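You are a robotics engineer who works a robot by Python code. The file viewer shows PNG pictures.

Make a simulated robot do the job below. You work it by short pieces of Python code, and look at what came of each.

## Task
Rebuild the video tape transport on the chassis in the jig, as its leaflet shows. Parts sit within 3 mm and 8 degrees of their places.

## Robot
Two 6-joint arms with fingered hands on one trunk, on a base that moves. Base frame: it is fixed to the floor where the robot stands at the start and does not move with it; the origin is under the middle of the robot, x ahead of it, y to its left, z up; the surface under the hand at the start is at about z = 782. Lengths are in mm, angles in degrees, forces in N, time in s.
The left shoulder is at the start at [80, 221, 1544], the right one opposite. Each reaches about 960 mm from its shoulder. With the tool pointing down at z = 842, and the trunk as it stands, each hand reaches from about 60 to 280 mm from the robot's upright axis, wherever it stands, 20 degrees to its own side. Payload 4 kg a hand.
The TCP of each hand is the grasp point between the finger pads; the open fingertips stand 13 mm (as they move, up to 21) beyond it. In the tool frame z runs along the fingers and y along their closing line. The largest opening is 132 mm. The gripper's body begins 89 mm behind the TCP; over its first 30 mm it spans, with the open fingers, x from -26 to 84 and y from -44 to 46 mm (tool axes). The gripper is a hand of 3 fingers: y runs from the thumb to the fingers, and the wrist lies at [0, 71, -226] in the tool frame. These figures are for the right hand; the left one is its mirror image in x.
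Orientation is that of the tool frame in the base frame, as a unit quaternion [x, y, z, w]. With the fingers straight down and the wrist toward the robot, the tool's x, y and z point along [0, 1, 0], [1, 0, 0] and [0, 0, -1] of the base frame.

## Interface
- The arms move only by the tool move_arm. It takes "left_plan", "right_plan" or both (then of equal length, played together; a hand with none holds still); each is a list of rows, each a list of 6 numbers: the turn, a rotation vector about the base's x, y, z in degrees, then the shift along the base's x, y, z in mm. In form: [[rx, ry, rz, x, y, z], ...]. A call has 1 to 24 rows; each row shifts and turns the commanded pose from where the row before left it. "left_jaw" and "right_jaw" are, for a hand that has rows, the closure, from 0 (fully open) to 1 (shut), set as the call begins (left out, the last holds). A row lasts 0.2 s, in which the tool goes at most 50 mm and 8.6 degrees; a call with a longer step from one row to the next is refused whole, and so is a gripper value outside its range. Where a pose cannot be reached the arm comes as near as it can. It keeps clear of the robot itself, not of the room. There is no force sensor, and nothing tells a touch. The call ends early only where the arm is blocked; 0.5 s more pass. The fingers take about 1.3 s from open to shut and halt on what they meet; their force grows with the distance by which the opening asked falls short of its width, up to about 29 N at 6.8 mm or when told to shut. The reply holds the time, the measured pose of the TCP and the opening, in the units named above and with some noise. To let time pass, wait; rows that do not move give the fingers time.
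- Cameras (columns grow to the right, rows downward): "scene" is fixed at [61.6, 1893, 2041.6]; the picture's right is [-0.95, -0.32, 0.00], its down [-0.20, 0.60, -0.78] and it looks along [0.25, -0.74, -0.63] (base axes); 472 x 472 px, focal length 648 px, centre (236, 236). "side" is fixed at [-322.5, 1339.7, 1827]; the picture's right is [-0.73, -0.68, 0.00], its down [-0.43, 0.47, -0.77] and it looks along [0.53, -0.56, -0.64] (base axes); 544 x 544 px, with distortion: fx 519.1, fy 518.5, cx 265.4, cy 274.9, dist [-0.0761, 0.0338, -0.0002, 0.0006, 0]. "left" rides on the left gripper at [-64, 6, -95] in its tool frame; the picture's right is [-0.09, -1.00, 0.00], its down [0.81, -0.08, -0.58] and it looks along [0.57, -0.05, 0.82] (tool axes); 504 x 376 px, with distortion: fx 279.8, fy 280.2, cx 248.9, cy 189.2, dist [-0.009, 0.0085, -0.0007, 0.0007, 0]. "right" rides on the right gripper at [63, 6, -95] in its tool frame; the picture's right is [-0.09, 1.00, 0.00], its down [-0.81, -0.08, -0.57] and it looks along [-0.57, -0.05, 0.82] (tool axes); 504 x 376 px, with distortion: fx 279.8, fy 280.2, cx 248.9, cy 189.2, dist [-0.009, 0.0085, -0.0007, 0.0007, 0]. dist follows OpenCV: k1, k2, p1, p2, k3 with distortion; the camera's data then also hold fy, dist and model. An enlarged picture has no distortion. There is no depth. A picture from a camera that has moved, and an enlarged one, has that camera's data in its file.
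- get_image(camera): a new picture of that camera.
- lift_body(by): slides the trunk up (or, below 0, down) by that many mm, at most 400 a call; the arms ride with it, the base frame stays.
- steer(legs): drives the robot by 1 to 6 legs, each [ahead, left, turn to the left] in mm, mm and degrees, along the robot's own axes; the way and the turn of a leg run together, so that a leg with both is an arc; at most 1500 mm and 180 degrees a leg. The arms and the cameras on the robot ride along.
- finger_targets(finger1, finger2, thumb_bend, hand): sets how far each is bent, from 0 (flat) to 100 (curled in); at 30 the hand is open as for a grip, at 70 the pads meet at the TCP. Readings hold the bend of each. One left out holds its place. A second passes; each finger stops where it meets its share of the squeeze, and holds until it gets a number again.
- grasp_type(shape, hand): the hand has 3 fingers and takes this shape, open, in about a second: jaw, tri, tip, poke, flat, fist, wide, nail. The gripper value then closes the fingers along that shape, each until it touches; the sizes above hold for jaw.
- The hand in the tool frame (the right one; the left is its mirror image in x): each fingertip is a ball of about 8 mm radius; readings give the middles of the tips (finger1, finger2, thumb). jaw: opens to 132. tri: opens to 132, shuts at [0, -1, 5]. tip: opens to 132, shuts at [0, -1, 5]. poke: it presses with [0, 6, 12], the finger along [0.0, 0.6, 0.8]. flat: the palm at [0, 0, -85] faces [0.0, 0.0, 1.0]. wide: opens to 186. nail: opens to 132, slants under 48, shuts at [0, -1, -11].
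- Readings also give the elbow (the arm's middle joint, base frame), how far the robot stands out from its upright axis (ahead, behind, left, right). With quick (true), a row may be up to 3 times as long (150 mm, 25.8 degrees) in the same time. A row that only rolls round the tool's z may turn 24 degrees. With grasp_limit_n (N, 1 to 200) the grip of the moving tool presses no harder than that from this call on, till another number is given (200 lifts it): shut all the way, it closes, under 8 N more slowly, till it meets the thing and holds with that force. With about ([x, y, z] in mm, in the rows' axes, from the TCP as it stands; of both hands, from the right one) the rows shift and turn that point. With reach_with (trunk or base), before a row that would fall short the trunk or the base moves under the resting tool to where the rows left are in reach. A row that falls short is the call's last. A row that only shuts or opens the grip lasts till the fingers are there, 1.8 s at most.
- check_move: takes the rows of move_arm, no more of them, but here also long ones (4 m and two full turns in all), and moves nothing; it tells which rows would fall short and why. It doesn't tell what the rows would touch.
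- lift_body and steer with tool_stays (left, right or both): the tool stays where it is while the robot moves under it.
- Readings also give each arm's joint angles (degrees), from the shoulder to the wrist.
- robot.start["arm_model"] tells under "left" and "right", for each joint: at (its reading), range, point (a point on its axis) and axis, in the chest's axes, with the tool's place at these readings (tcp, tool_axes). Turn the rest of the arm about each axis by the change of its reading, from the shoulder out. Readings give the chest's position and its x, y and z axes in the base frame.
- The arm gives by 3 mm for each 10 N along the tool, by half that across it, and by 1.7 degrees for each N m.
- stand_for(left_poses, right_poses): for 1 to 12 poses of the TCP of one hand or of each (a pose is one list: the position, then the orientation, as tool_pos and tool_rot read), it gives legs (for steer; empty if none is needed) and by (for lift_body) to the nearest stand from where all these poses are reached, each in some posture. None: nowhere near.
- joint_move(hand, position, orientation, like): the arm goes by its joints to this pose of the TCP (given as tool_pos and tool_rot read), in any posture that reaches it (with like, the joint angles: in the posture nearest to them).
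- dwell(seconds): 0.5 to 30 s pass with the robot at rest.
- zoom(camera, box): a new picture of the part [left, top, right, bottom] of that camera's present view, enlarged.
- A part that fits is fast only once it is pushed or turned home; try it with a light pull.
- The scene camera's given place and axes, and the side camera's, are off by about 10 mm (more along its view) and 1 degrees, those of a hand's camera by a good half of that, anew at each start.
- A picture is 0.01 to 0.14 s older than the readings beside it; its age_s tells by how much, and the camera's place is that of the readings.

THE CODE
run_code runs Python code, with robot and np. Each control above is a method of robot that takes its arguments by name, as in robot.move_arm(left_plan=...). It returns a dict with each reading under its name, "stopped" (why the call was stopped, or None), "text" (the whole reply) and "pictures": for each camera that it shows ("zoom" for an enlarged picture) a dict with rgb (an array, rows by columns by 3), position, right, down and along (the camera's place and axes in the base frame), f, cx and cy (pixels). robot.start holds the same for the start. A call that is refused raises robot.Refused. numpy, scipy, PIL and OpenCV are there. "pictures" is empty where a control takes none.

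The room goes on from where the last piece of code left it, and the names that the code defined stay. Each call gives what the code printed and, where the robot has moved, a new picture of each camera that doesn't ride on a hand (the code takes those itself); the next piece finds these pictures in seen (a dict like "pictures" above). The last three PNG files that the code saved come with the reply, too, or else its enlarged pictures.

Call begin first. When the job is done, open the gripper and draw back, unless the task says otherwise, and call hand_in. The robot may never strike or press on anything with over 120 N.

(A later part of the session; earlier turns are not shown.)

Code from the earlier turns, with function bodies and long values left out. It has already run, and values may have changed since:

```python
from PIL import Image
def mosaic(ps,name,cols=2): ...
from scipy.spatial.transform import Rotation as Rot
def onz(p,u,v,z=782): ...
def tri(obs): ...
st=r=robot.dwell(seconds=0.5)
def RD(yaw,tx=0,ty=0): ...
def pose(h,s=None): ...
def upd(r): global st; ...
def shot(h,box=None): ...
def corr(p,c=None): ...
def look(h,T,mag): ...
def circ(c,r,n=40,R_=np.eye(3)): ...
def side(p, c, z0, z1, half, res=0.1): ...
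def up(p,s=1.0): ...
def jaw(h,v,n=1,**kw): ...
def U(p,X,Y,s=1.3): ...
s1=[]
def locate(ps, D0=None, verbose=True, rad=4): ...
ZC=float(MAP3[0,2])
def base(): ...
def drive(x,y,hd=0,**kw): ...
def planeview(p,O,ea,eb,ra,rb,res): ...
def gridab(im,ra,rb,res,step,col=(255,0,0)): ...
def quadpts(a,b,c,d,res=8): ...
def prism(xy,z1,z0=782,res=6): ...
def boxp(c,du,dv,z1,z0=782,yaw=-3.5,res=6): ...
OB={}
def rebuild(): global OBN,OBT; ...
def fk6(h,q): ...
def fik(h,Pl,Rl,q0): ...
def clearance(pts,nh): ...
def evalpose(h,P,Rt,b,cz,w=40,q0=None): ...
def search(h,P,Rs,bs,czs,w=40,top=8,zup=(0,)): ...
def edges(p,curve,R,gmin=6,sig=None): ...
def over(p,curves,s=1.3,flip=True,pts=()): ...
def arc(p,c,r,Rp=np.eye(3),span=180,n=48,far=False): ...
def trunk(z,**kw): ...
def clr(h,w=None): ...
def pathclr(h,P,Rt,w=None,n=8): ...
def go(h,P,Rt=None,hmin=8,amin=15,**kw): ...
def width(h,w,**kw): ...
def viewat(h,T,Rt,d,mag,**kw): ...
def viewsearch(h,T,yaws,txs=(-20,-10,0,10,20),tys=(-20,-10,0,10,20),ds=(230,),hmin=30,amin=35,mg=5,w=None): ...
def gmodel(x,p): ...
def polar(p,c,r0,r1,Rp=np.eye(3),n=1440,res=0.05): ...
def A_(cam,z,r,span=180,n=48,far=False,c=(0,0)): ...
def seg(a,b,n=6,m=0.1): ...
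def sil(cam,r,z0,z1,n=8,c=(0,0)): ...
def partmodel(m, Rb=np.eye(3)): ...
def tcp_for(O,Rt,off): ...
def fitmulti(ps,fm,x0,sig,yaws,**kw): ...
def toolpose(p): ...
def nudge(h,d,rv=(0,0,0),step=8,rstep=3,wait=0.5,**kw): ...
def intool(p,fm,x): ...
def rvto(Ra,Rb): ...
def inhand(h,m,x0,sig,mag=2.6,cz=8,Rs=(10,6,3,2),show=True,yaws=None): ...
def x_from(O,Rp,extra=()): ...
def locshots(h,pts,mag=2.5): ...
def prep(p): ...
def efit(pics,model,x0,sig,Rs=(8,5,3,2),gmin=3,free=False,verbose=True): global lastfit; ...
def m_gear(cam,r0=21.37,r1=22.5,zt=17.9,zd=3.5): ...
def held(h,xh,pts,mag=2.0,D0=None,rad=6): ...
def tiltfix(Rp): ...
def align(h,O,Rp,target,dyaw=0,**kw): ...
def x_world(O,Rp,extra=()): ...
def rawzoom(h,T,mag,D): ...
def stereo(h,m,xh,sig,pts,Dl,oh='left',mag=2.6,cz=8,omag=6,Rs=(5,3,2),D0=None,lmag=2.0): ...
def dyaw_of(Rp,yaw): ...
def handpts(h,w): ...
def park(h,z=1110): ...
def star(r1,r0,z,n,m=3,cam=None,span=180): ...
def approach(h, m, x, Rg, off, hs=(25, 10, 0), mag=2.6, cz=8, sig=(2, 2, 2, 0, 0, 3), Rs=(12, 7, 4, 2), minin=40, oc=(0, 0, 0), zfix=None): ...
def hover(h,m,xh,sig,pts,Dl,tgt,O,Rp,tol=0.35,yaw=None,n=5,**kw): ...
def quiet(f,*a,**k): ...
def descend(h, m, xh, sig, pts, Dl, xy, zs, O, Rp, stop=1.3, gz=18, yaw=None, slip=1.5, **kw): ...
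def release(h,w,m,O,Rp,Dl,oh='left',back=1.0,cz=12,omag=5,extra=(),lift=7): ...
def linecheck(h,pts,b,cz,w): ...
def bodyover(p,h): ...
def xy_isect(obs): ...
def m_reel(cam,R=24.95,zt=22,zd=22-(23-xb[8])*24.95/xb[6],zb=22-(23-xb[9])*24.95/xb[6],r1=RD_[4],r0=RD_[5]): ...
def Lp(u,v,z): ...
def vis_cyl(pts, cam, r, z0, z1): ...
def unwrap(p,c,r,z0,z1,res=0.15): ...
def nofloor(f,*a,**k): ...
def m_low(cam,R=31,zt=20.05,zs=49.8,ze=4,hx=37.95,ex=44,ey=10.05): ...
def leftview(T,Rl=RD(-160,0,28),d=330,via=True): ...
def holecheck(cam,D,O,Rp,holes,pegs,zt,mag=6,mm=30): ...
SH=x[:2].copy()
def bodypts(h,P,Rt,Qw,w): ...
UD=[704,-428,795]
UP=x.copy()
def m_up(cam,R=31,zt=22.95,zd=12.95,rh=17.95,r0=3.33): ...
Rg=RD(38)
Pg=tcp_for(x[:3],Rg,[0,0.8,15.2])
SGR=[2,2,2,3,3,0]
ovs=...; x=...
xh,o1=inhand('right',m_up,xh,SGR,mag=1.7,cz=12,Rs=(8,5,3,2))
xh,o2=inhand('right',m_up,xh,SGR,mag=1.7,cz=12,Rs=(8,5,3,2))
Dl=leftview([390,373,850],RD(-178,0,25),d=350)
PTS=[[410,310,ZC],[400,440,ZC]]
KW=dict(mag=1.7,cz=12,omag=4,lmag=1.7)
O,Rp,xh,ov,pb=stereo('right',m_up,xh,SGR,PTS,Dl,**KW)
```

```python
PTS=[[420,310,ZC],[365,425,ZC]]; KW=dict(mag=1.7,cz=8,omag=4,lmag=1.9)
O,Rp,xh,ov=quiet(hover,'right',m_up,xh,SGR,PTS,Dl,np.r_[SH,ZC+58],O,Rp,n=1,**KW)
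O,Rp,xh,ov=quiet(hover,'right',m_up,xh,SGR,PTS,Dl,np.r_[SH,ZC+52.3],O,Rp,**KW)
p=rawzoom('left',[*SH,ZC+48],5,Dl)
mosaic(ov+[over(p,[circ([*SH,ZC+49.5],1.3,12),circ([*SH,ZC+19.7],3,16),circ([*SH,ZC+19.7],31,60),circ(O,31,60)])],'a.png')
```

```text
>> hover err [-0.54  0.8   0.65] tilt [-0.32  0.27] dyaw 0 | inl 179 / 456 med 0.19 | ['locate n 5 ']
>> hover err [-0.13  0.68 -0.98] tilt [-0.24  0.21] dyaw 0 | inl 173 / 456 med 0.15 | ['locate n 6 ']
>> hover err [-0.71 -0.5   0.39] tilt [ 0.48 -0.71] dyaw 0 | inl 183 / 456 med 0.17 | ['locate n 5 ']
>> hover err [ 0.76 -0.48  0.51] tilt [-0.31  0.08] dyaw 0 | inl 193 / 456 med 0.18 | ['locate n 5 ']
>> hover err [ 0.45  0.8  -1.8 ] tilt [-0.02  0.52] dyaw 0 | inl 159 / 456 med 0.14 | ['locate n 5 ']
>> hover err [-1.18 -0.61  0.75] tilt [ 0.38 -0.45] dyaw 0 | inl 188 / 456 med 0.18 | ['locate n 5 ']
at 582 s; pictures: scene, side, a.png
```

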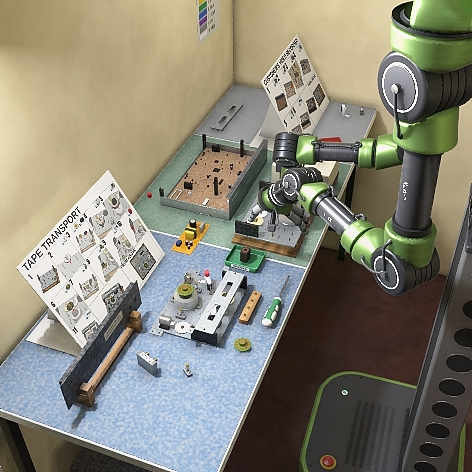

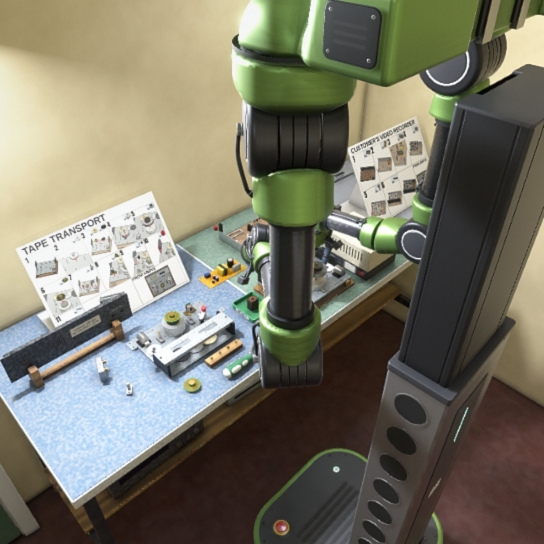

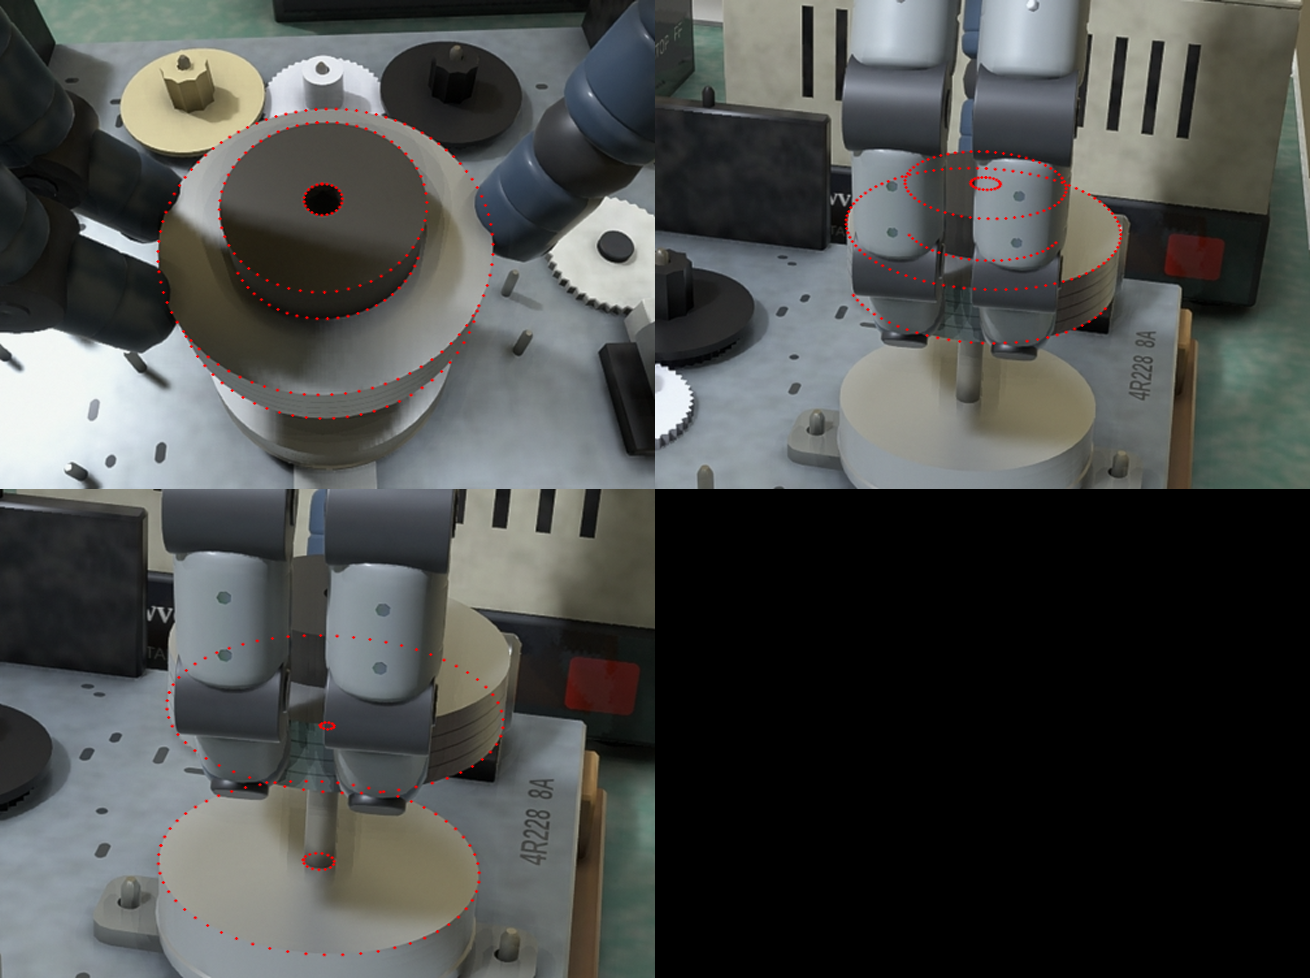

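```python
def soft(e,g=0.5,lim=1.2):
    e=np.array(e,float); n=np.linalg.norm(e)
    return e*(g if n<=lim else (n-lim*(1-g))/n)
def hover(h,m,xh,sig,pts,Dl,tgt,O,Rp,tol=0.45,yaw=None,n=5,**kw):
    for i in range(n):
        rv=soft(tiltfix(Rp)+[0,0,0 if yaw is None else dyaw_of(Rp,yaw)],lim=0.7); off=O-pose(h)[0]; e=np.array(tgt)-O
        d=np.r_[soft(e[:2]),soft(e[2:])]-(Rot.from_rotvec(rv,degrees=True).as_matrix()@off-off); nudge(h,d,rv,step=6)
        O,Rp,xh,ov,pb=stereo(h,m,xh,sig,pts,Dl,**kw); e=O-tgt; dy=0 if yaw is None else dyaw_of(Rp,yaw)
        print('>> hover err',e,'tilt',tiltfix(Rp)[:2],'dyaw',round(dy,2))
        if np.linalg.norm(e[:2])<tol and np.linalg.norm(tiltfix(Rp))<0.7 and abs(dy)<0.6: break
    return O,Rp,xh,ov
def descend(h,m,xh,sig,pts,Dl,xy,zs,O,Rp,stop=1.3,gz=18,yaw=None,slip=1.5,**kw):
    for z in zs:
        G=O+Rp@[0,0,gz]; d=np.r_[soft(np.array(xy)-G[:2]),z-O[2]]
        dy=0 if yaw is None else 0.5*dyaw_of(Rp,yaw)
        nudge(h,d,[0,0,dy],step=3)
        old=xh.copy(); O,Rp,xh,ov,pb=stereo(h,m,xh,sig,pts,Dl,**kw)
        print('>> z-target %.2f z-ZC %.2f err'%(O[2]-z,O[2]-ZC),O[:2]-xy,'tilt',tiltfix(Rp)[:2],'dyaw',0 if yaw is None else round(dyaw_of(Rp,yaw),2),'slip',(xh-old)[:6])
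        if O[2]-z>stop or np.linalg.norm((xh-old)[:3])>slip: print('HALT'); break
    return O,Rp,xh,ov
O,Rp,xh,ov=quiet(hover,'right',m_up,xh,SGR,PTS,Dl,np.r_[SH,ZC+51.5],O,Rp,tol=0.6,**KW)
O,Rp,xh,ov2=quiet(descend,'right',m_up,xh,SGR,PTS,Dl,SH,ZC+np.array([45,39,32,25,20]),O,Rp,stop=1.8,gz=10,**KW)
mosaic(ov2,'a.png')
```

```text
>> hover err [-0.59  0.04  1.55] tilt [ 0.27 -0.38] dyaw 0 | inl 192 / 456 med 0.16 | ['locate n 5 ']
>> z-target -1.12 z-ZC 43.88 err [ 0.01 -0.51] tilt [ 0.09 -0.39] dyaw 0 slip [ 0.02  0.07 -0.03 -0.16 -0.01  0.  ] | inl 182 / 456 med 0.17 | ['locate n 5 ']
>> z-target 0.00 z-ZC 39.00 err [ 0.08 -0.43] tilt [ 0.02 -0.35] dyaw 0 slip [ 0.03 -0.01 -0.01 -0.02 -0.06  0.  ] | inl 182 / 456 med 0.2  | ['locate n 5 ']
>> z-target 0.53 z-ZC 32.53 err [-0.37 -0.16] tilt [ 0.1  -0.35] dyaw 0 slip [ 0.01 -0.01 -0.09 -0.02  0.09  0.  ] | inl 185 / 456 med 0.29 | ['locate n 5 ']
>> z-target 0.03 z-ZC 25.03 err [-0.09 -0.05] tilt [ 0.31 -0.46] dyaw 0 slip [ 0.06 -0.05  0.14  0.11  0.06 -0.  ] | inl 178 / 456 med 0.21 | ['locate n 6 ']
>> z-target 0.26 z-ZC 20.26 err [0.4  0.36] tilt [ 0.4  -0.29] dyaw 0 slip [-0.25 -0.04  0.2   0.06  0.2  -0.  ] | inl 147 / 456 med 0.17 | ['locate n 6 ']
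at 590 s; pictures: scene, side, a.png
```

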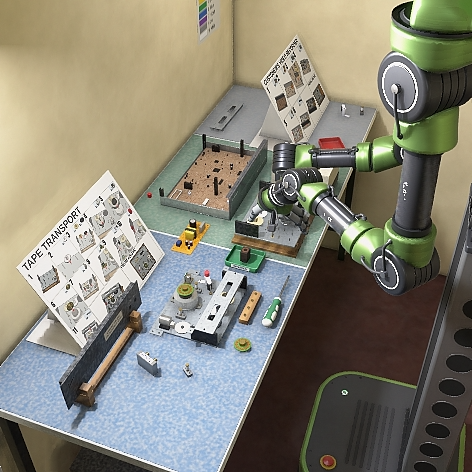

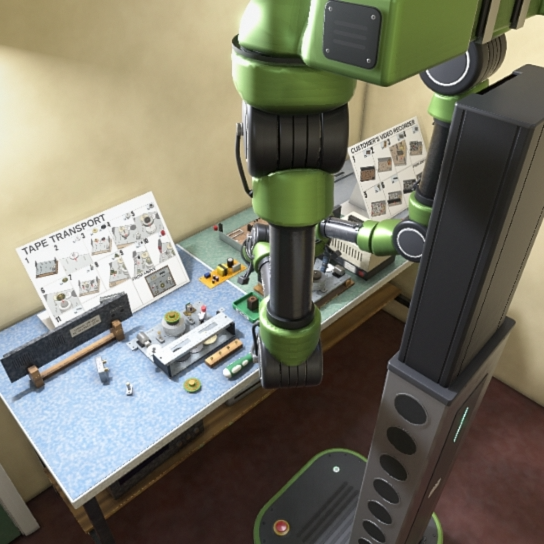

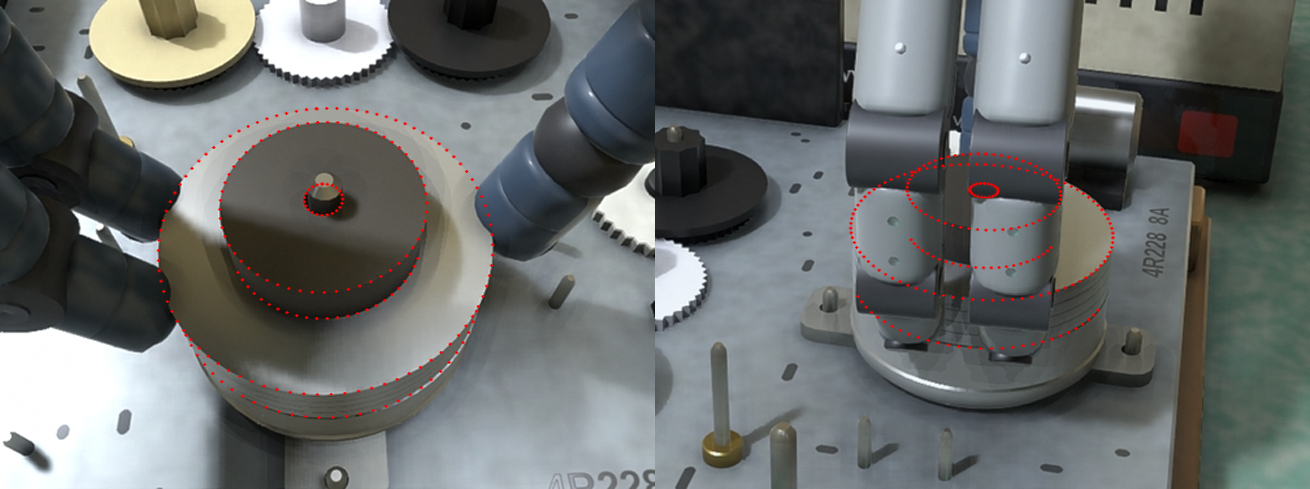

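```python
O,Rp,xh,ov2=quiet(descend,'right',m_up,xh,SGR,PTS,Dl,SH,ZC+np.array([18.2]),O,Rp,stop=3,gz=10,**KW)
ov=release('right',72,m_up,O,Rp,Dl,back=1.3,cz=10,omag=4,lift=10)
nudge('right',[0,0,45],step=10,wait=0)
OB['up']=np.concatenate([circ([*SH,ZC+z],31,60) for z in (25,30,33)]+[circ([*SH,ZC+33],24,40)]+[circ([*SH,ZC+z],18,40) for z in (38,43)]+[circ([*SH,ZC+43],10,20)]); rebuild()
width('right',100)
print(go('right',[340,373,950],RD(90))); upd(robot.dwell(seconds=0.5))
full,ps=locshots('right',[[420,320,ZC],[400,430,ZC]],2.2); D,n=locate(ps)
pa=rawzoom('right',[*SH,ZC+32],2.8,D); pb=rawzoom('left',[*SH,ZC+28],4.5,Dl)
def m_up2(cam): return m_up(cam)[:3]+m_up(cam)[4:]+[A_(cam,29.8,1.3,n=12)]
fu=partmodel(m_up2); x,_=efit([pa,pb],fu,[*SH,ZC+19.7,0,0,0],[1,1,1,1,1,0],Rs=(5,3,2)); print(x[:2]-SH,x[2]-ZC); ZU=x[2]
mosaic([over(pa,fu(x,pa)),over(pb,fu(x,pb))],'a.png')
```

```text
>> z-target 1.34 z-ZC 19.54 err [-0.38  0.53] tilt [-0.08 -0.52] dyaw 0 slip [ 0.37 -0.14 -0.64 -0.28 -0.49  0.  ] | inl 131 / 456 med 0.21 | ['locate n 5 ']
71.1 [[12.9, 44.6, 4.3], [-12.5, 43.2, 4.9], [-0.1, -45.5, 3.8]]
fit [385.5  376.37 838.78  -0.21  -0.44  51.9 ] inl 47 / 228 med 0.19 sd [0.07 0.67 0.39 0.19 0.16 2.  ]
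after release [385.5  376.37  22.17]
((53, 'up'), (229, 'low'), 20.6)
locate n 18 D [ 0.05 -0.01 -0.19 -0.79  2.3  -0.76] rms 0.72 sd [0.09 0.08 0.11]
fit [385.54 372.75 835.46  -0.06   0.02   0.  ] inl 246 / 432 med 0.17 sd [0.03 0.03 0.02 0.07 0.08]
[ 0.11 -0.17] 18.84838742576835
at 599 s; pictures: scene, side, a.png
```

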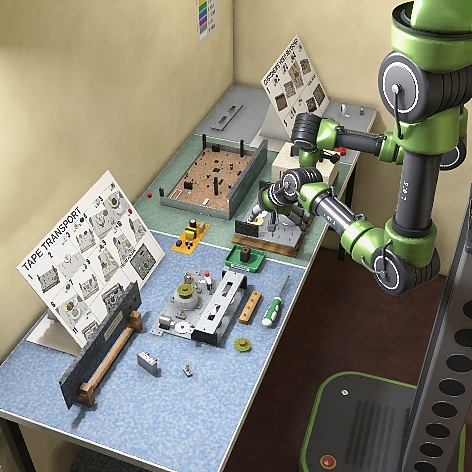

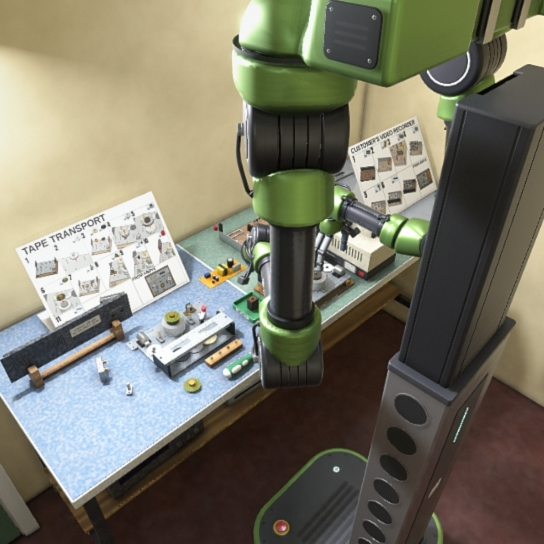

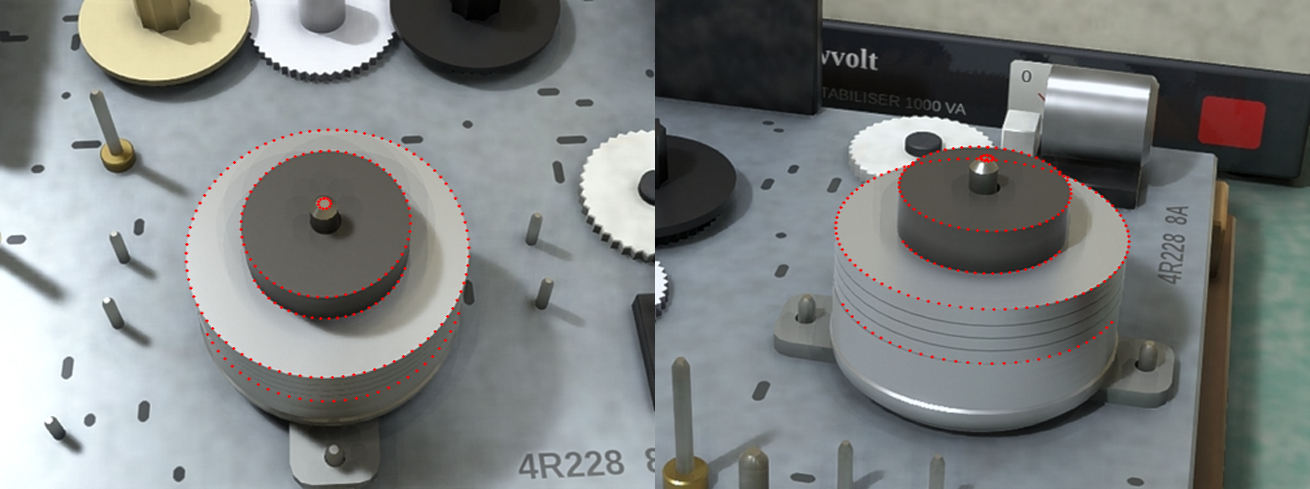

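```python
def m_st(cam,R=22,zt=16,zd=5,rh=7.6,th=1.6,rb=8,rc=15.5,cr=3.2,ch=1):
    cs=[A_(cam,zd,R,n=80),A_(cam,zd-th,R,60,24),A_(cam,zt,rh,n=40),A_(cam,zd,rb,60,16)]
    for k in range(12): a=np.radians(30*k); cs.append(A_(cam,zd+ch,cr,n=9,c=(rc*np.cos(a),rc*np.sin(a))))
    return cs
fs=partmodel(m_st)
tp=tri([U(s1[0],281,184),U(s1[1],917,233),U(s1[2],302,728)])[0]
c1=tri([U(s1[0],292,284),U(s1[2],225,801)]); cc=onz(*U(s1[1],891,337),789)-tp; y0=np.degrees(np.arctan2(cc[1],cc[0])); print(tp,c1,cc,y0)
x,ps=efit(s1,fs,[tp[0],tp[1],tp[2]-16,0,0,y0,22,16,5,7.8,1.6,8,15.5,3.2,1],[1,1,2,0,0,3,0,0,3,1,1,1,1,.5,1],Rs=(10,7,5,3,2),free=True)
STA=x.copy()
mosaic([over(p,fs(x,p)) for p in ps]+[side(ps[0],x[:3],772,808,30,0.1)[0]],'a.png')
Rs=[(y,RD(y)) for y in (90,105,120)]
_=search('right',[383,860,803],Rs,[(x,y,0) for x in(0,30) for y in(980,1050,1120)],(1545,),w=30,zup=(0,60,160),top=8)
```

```text
[383.27 860.03 798.99] (array([390.94, 858.81, 764.73]), array([2.65, 2.65])) [-14.56   3.29  -9.99] 167.25501764584192
fit [383.13 860.07 783.47   0.     0.   168.04  22.    16.     6.01   7.62   0.79   7.45  15.54   3.     1.65] inl 498 / 804 med 0.17 sd [0.46 0.28 0.5  0.05 0.05 0.01]
18 90 (0, 1120, 0) 1545 [ -6.  -7.  79. -40. -80. -74.] 34.6 (9, 'ref') (147, 'ref')
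18 90 (30, 1120, 0) 1545 [ -7. -12.  83. -40. -81. -73.] 34.4 (9, 'ref') (147, 'ref')
17 90 (0, 1050, 0) 1545 [-19.  -5.  77. -38. -88. -65.] 27.1 (9, 'ref') (147, 'ref')
14 90 (30, 1050, 0) 1545 [-21.  -9.  81. -37. -89. -63.] 26.0 (9, 'ref') (147, 'ref')
-10 105 (0, 980, 0) 1545 [-31.  -3.  75. -38. -86. -67.] 28.8 (-5, 'ref') (148, 'ref')
-10 105 (0, 1050, 0) 1545 [-19.  -8.  80. -41. -79. -75.] 35.7 (-5, 'ref') (148, 'ref')
-10 105 (0, 1120, 0) 1545 [ -6. -10.  82. -42. -71. -85.] 44.2 (-5, 'ref') (148, 'ref')
-10 105 (30, 980, 0) 1545 [-34.  -7.  79. -37. -88. -65.] 27.0 (-5, 'ref') (148, 'ref')
at 599 s; pictures: a.png
```

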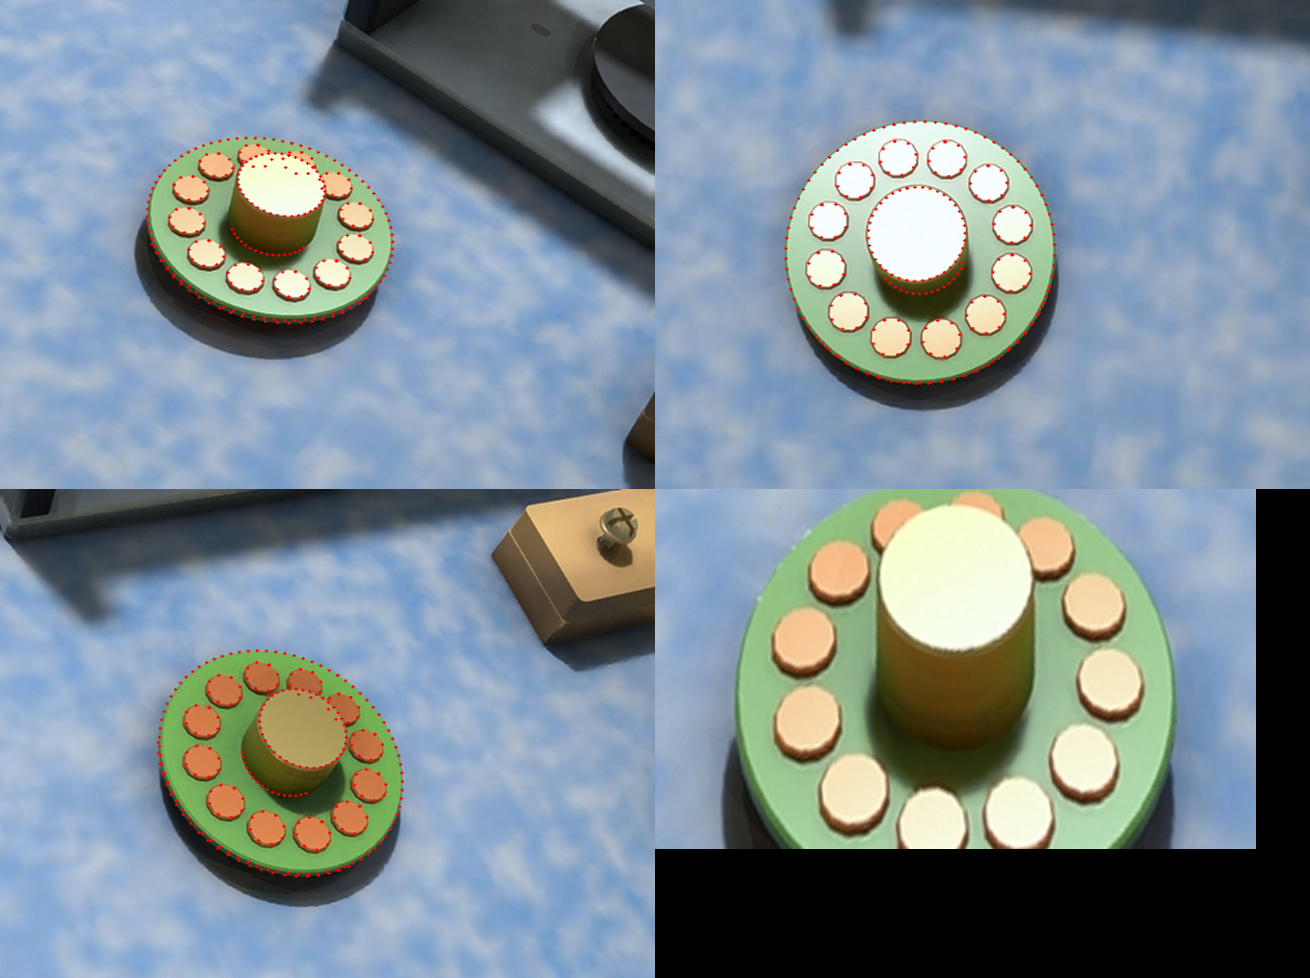

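```python
width('right',50)
Rp_=RD(12,-28,0); print(pathclr('right',[400,350,950],Rp_)); print(go('right',[400,350,950],Rp_)); upd(robot.grasp_type(shape='nail',hand='right')); 
prof=[]
for w_ in (56,46,40,30,16,6):
    width('right',w_); upd(robot.dwell(seconds=0.5))
    P,Rt=toolpose(corr(shot('right')))
    q=rawzoom('left',P+Rt@[0,0,-15],3.4,Dl)
    a=planeview(q,P,Rt[:,1],Rt[:,2],(-75,0),(-55,20),0.2); b=planeview(q,P+Rt[:,0]*12,Rt[:,1],Rt[:,2],(0,75),(-55,20),0.2)
    im=np.concatenate([a,b],1); im=(255*(im/255.)**0.7).astype(np.uint8)
    prof.append(gridab(im,(-75,75),(-55,20),0.2,10)); print(w_,st['right_gripper_width'],st['right_fingertips'])
mosaic(prof,'a.png',2)
```

```text
((61, 'low'), (268, 'low'), 8.6)
((61, 'low'), (268, 'low'), 8.6)
56 56.6 [[11.8, 36.3, -4.9], [-12.1, 35.5, -5.0], [0.3, -36.4, -6.2]]
46 46.3 [[12.6, 31.0, -10.5], [-11.9, 31.0, -11.6], [0.0, -32.3, -11.5]]
40 40.1 [[10.9, 28.1, -11.0], [-11.8, 27.3, -11.4], [-0.7, -29.9, -11.6]]
30 30.6 [[11.8, 22.9, -11.1], [-12.7, 23.4, -11.2], [0.5, -24.0, -11.8]]
16 15.7 [[12.2, 16.3, -11.3], [-11.8, 16.0, -10.9], [-0.6, -16.3, -12.3]]
6 6.0 [[11.4, 11.2, -11.2], [-12.9, 11.0, -11.1], [-0.5, -11.7, -11.6]]
at 614 s; pictures: scene, side, a.png
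```

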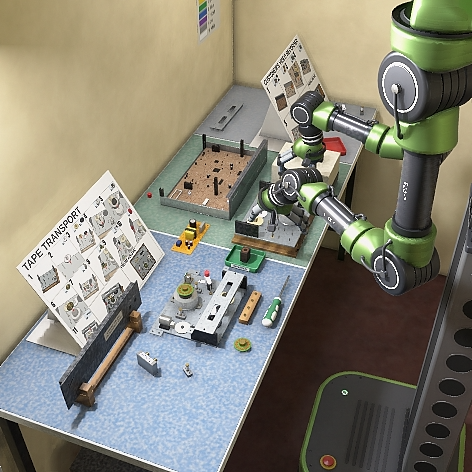

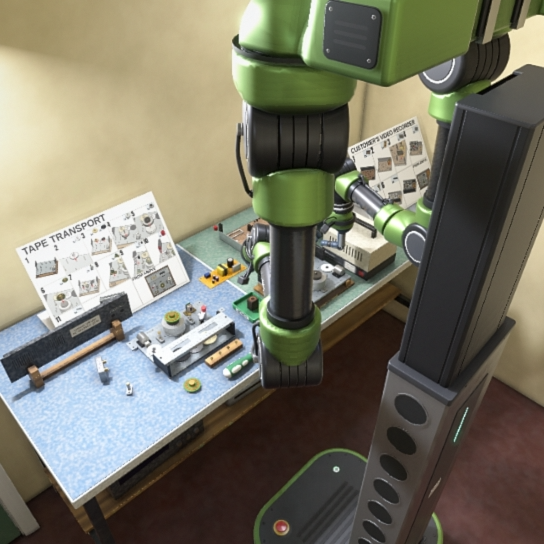

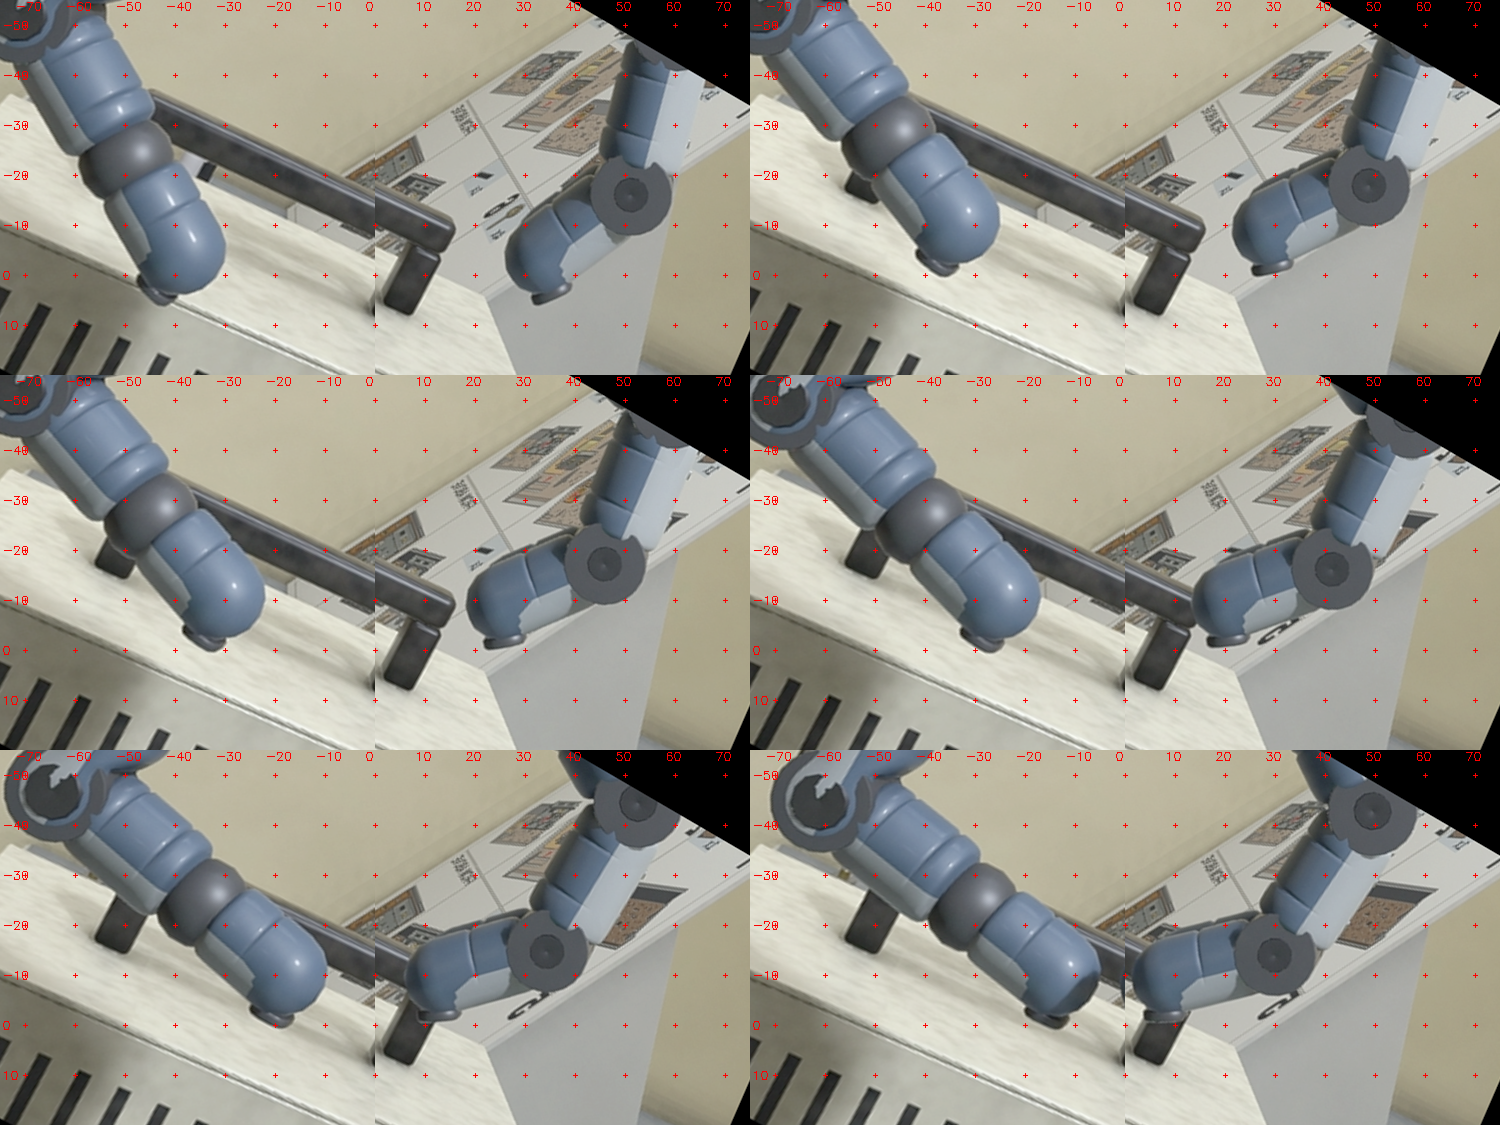

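```python
width('right',56); upd(robot.grasp_type(shape='jaw',hand='right')); width('right',30)
cr=tri([U(s1[0],340,36),U(s1[2],8,528)]); print(cr,onz(*U(s1[0],654,228),cr[0][2]),onz(*U(s1[2],420,490),cr[0][2]),'block',onz(*U(s1[2],545,642),782),onz(*U(s1[2],493,552),782))
print(go('right',[400,370,1000],RD(80)))
b=base(); print(go('left',[b[0]+400,b[1]+110,1050],RD(-135,0,20))); print(park('left'),park('right'))
drive(10,1120); trunk(1545)
print(go('right',[340,865,960],RD(90))); upd(robot.dwell(seconds=0.5))
pf2=corr(shot('right')); mosaic([up(pf2,2)],'a.png',1)
```

```text
(array([443.7 , 884.37, 783.73]), array([0.83, 0.83])) [441.14 807.8  783.73] [433.49 795.16 783.73] block [392.62 787.34 782.  ] [415.78 785.79 782.  ]
((71, 'low'), (276, 'low'), 3.9)
((114, 'ref'), (304, 'ref'), 19.0)
((195, 'ref'), (386, 'ref'), 13.8) ((136, 'low'), (321, 'up'), 8.7)
base [  10.2 1113.7   -0.8] [13.0, 1110.1, 1561.3]
chest [13.1, 1113.5, 1548.6]
((112, 'ref'), (302, 'ref'), 13.1)
at 633 s; pictures: scene, side, a.png
```

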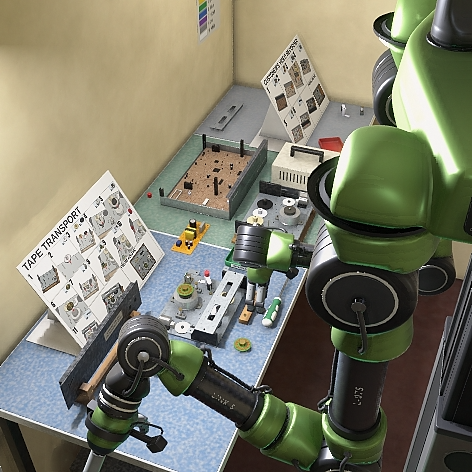

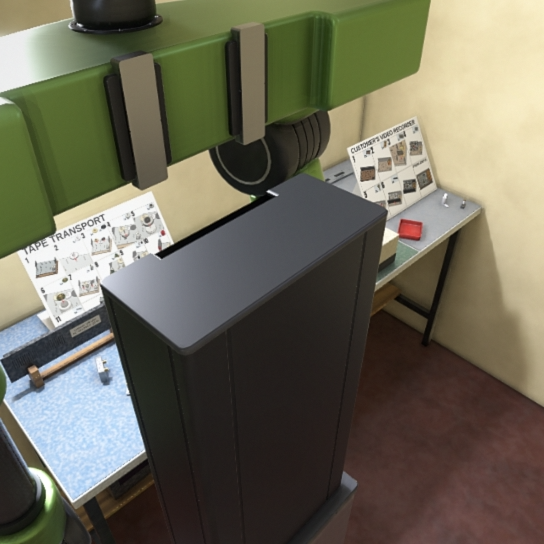

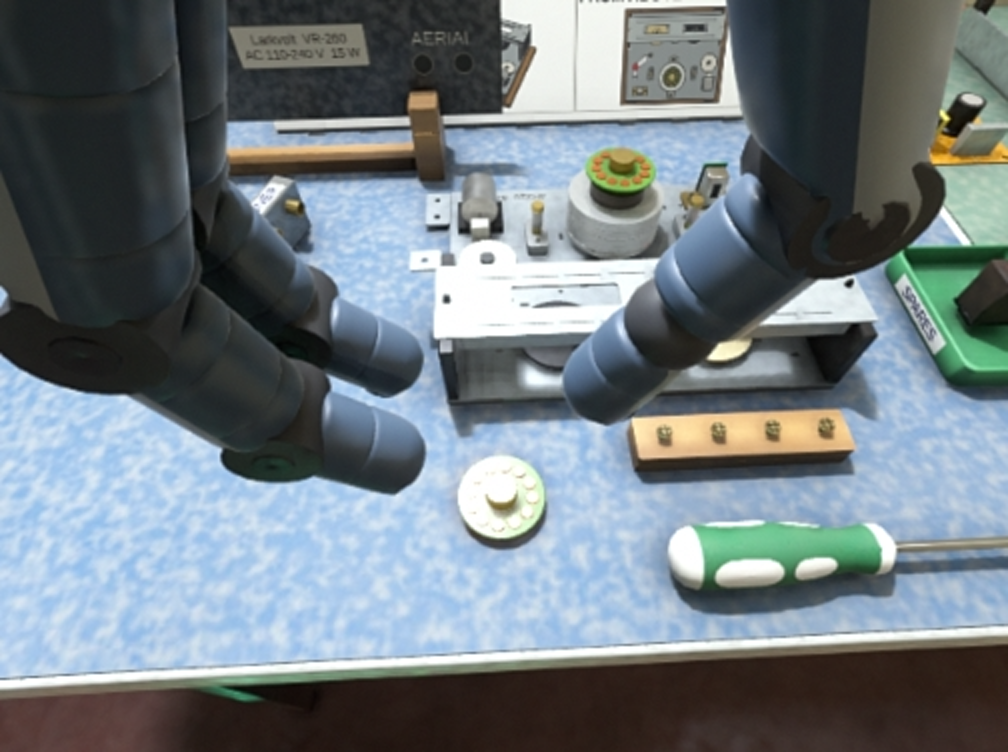

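```python
OB['ref']=np.r_[prism([(430,655),(442,888),(625,905),(625,610)],835),boxp((575,765),44,44,848,835)]
OB['tools']=np.r_[prism([(392,789),(417,787),(412,668),(386,670)],805),prism([(335,778),(365,776),(355,560),(330,560)],812)]
OB['tuner']=boxp((560,1020),70,60,830); rebuild()
def m_st(cam,R=22,zt=17.4,zd=7.4,rh=7.62,th=1.2,rb=7.8,rc=15.54,cr=3.0,ch=1.6):
    cs=[A_(cam,zd,R,n=80),A_(cam,zt,rh,n=40)]
    for k in range(12): a=np.radians(30*k); cs.append(A_(cam,zd+ch,cr,n=9,c=(rc*np.cos(a),rc*np.sin(a))))
    return cs
fs=partmodel(m_st)
p=corr(look('right',[383,860,790],4)); t=onz(*U(pf2,502,490,2),799.4); print(t)
x,_=efit([p],fs,[t[0],t[1],782,0,0,STA[5]],[2,2,1,0,0,2],Rs=(10,6,4,2))
Rg=RD(90); Pg=tcp_for(x[:3],Rg,[0,2.5,24])
print(go('right',Pg+[0,0,50],Rg,step=20)); upd(robot.dwell(seconds=0.5))
x,xh,ovs=approach('right',m_st,x,Rg,[-0.1,2.3,24.2],hs=(22,8,0),cz=12,mag=2.5,sig=(1.5,1.5,1.5,0,0,0.5),Rs=(7,5,3,2))
mosaic([over(p,[])]+ovs[1:],'a.png')
```

```text
[383.37 858.07 799.4 ]
fit [386.56 858.7  778.78   0.     0.   168.24] inl 128 / 228 med 0.25 sd [0.13 0.02 0.3  0.1 ]
((36, 'ref'), (203, 'ref'), 15.1)
fit [384.65 859.75 780.08   0.     0.   168.35] inl 137 / 228 med 0.26 sd [0.07 0.02 0.17 0.09]
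   move [ -2.47  -1.29 -27.17] [0.1  0.   0.02]
fit [384.29 859.22 780.     0.     0.   168.3 ] inl 153 / 228 med 0.14 sd [0.05 0.02 0.1  0.08]
   move [ -0.28  -0.67 -12.08] [-0.02 -0.15  0.05]
fit [385.28 859.17 781.58   0.     0.   168.23] inl 141 / 228 med 0.19 sd [0.05 0.01 0.1  0.07]
   move [ 0.05  0.68 -8.06] [-0.12  0.37  0.12]
fit [386.15 860.19 781.76   0.     0.   168.35] inl 138 / 228 med 0.22 sd [0.06 0.01 0.1  0.07]
in tool [-0.5   2.29 23.74]
at 640 s; pictures: scene, side, a.png
```

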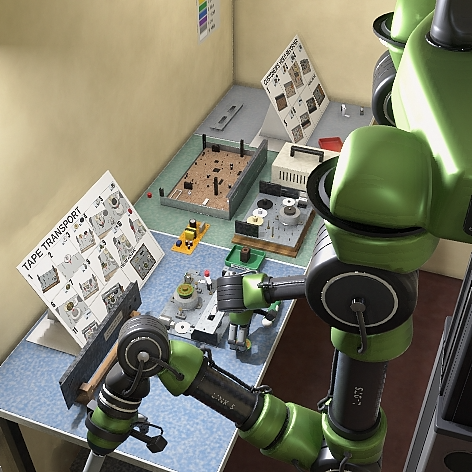

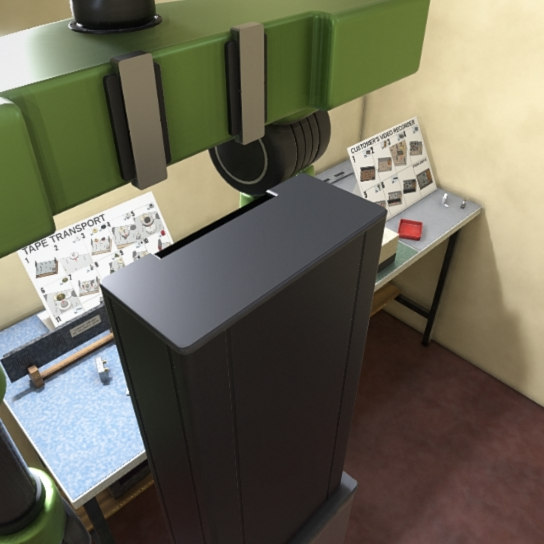

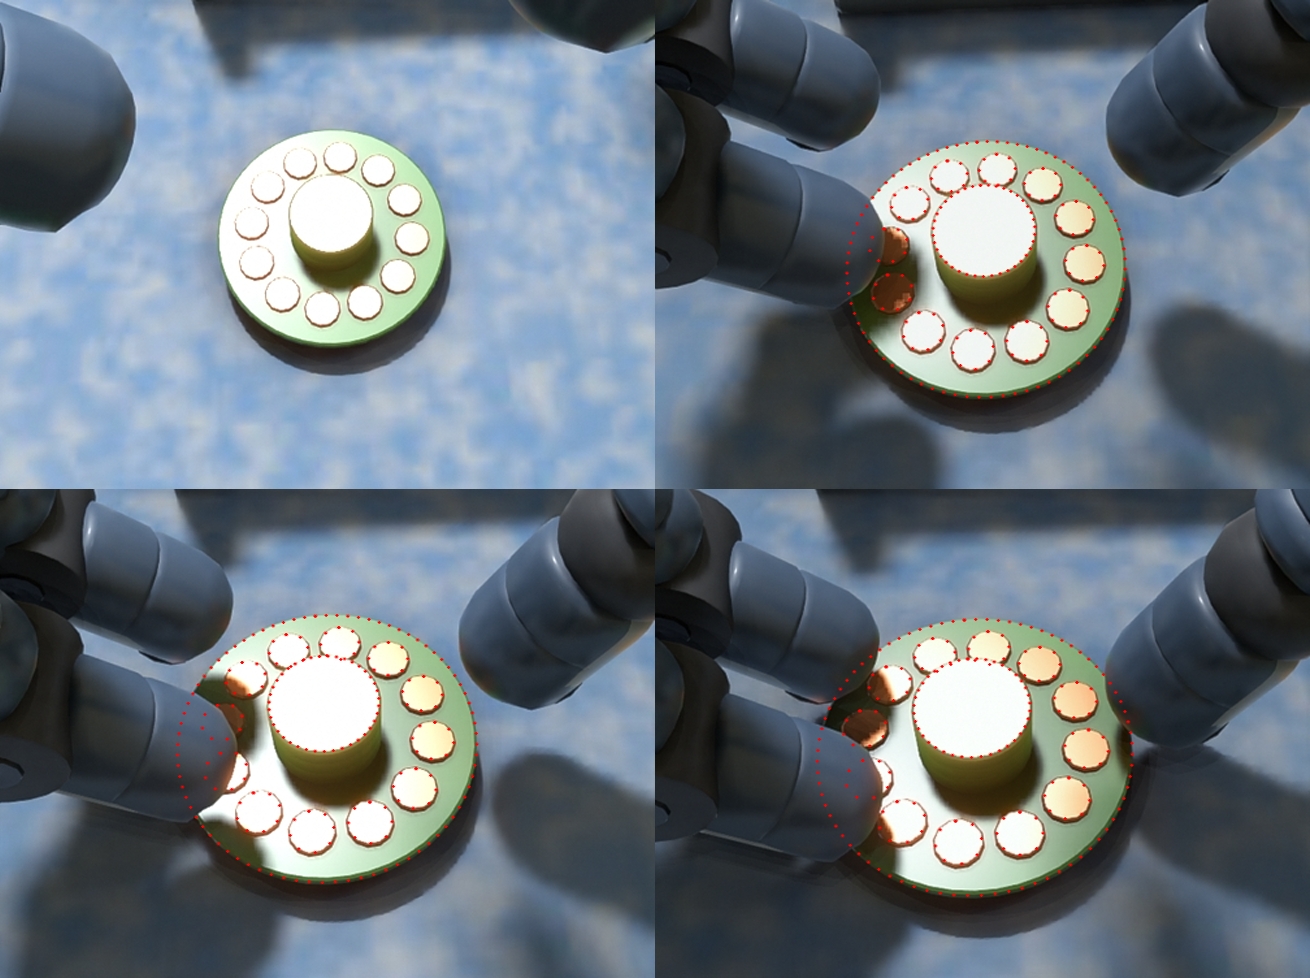

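```python
def m_st(cam,R=22,zt=17.4,zd=7.4,rh=7.62,th=1.6,rb=7.8,rc=15.54,cr=3.0,ch=1.2):
    cs=[A_(cam,zd,R,95,50,far=True),A_(cam,zd-th,R,70,36),A_(cam,zt,rh,n=40)]
    for k in range(12): a=np.radians(30*k); cs.append(A_(cam,zd+ch,cr,n=9,c=(rc*np.cos(a),rc*np.sin(a))))
    return cs
fs=partmodel(m_st)
xs,ps=efit(s1,fs,[383.1,860,782,0,0,168,22,17.4,7.9,7.62,1.6,7.8,15.54,3,1.1],[1,1,2,0,0,3,0,0,1,1,1,0,1,.5,1],Rs=(4,3,2),free=True)
m_st.__defaults__=tuple(xs[6:])
width('right',14,grasp_limit_n=7); upd(robot.dwell(seconds=0.7)); print(st['right_gripper_width'],st['right_fingertips'])
SGS=[2,2,2,2,2,1]
xh,o1=inhand('right',m_st,xh,SGS,mag=2.5,cz=12,Rs=(6,4,3,2)); outs=[o1]
for i in range(4):
    nudge('right',[0,0,-0.9],step=1); xh,o1=inhand('right',m_st,xh,SGS,mag=2.5,cz=12,Rs=(6,4,3,2)); outs.append(o1); print('   disc top at tool z',xh[2]-xs[8],st['right_fingertips'])
    if xh[2]-xs[8]<14.3: break
mosaic([over(ps[0],fs(xs,ps[0]))]+outs[-3:],'a.png')
```

```text
fit [384.01 860.2  780.09   0.     0.   168.03  22.    17.4    7.64   7.69   1.5    7.8   15.65   3.02   1.35] inl 518 / 702 med 0.14 sd [0.34 0.45 0.59 0.05 0.05 0.02]
14.0 [[11.8, 14.6, 4.9], [-12.3, 15.0, 5.6], [-0.8, -16.2, 3.3]]
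fit [ -0.83   2.04  24.32  -0.01   0.03 -11.4 ] inl 96 / 234 med 0.15 sd [0.08 0.05 0.12 0.2  0.12 0.12]
fit [ -0.19   2.06  23.73   0.32  -0.11 -11.47] inl 93 / 234 med 0.16 sd [0.07 0.05 0.11 0.19 0.13 0.13]
   disc top at tool z 16.09022250711484 [[11.8, 14.6, 4.9], [-12.3, 15.0, 5.6], [-0.8, -16.2, 3.3]]
fit [ -0.2    2.12  23.39   0.07  -0.01 -11.52] inl 98 / 234 med 0.18 sd [0.08 0.05 0.12 0.19 0.13 0.11]
   disc top at tool z 15.747099191250335 [[11.8, 14.6, 4.9], [-12.3, 15.0, 5.6], [-0.8, -16.2, 3.3]]
fit [ -0.13   2.1   23.49  -0.59  -0.43 -11.53] inl 88 / 234 med 0.17 sd [0.08 0.04 0.12 0.18 0.13 0.12]
   disc top at tool z 15.847896728025582 [[11.8, 14.6, 4.9], [-12.3, 15.0, 5.6], [-0.8, -16.2, 3.3]]
fit [ -0.13   2.18  23.13  -0.21  -0.22 -11.55] inl 94 / 234 med 0.2 sd [0.08 0.05 0.12 0.2  0.14 0.12]
   disc top at tool z 15.4900281440461 [[11.8, 14.6, 4.9], [-12.3, 15.0, 5.6], [-0.8, -16.2, 3.3]]
at 647 s; pictures: scene, side, a.png
```

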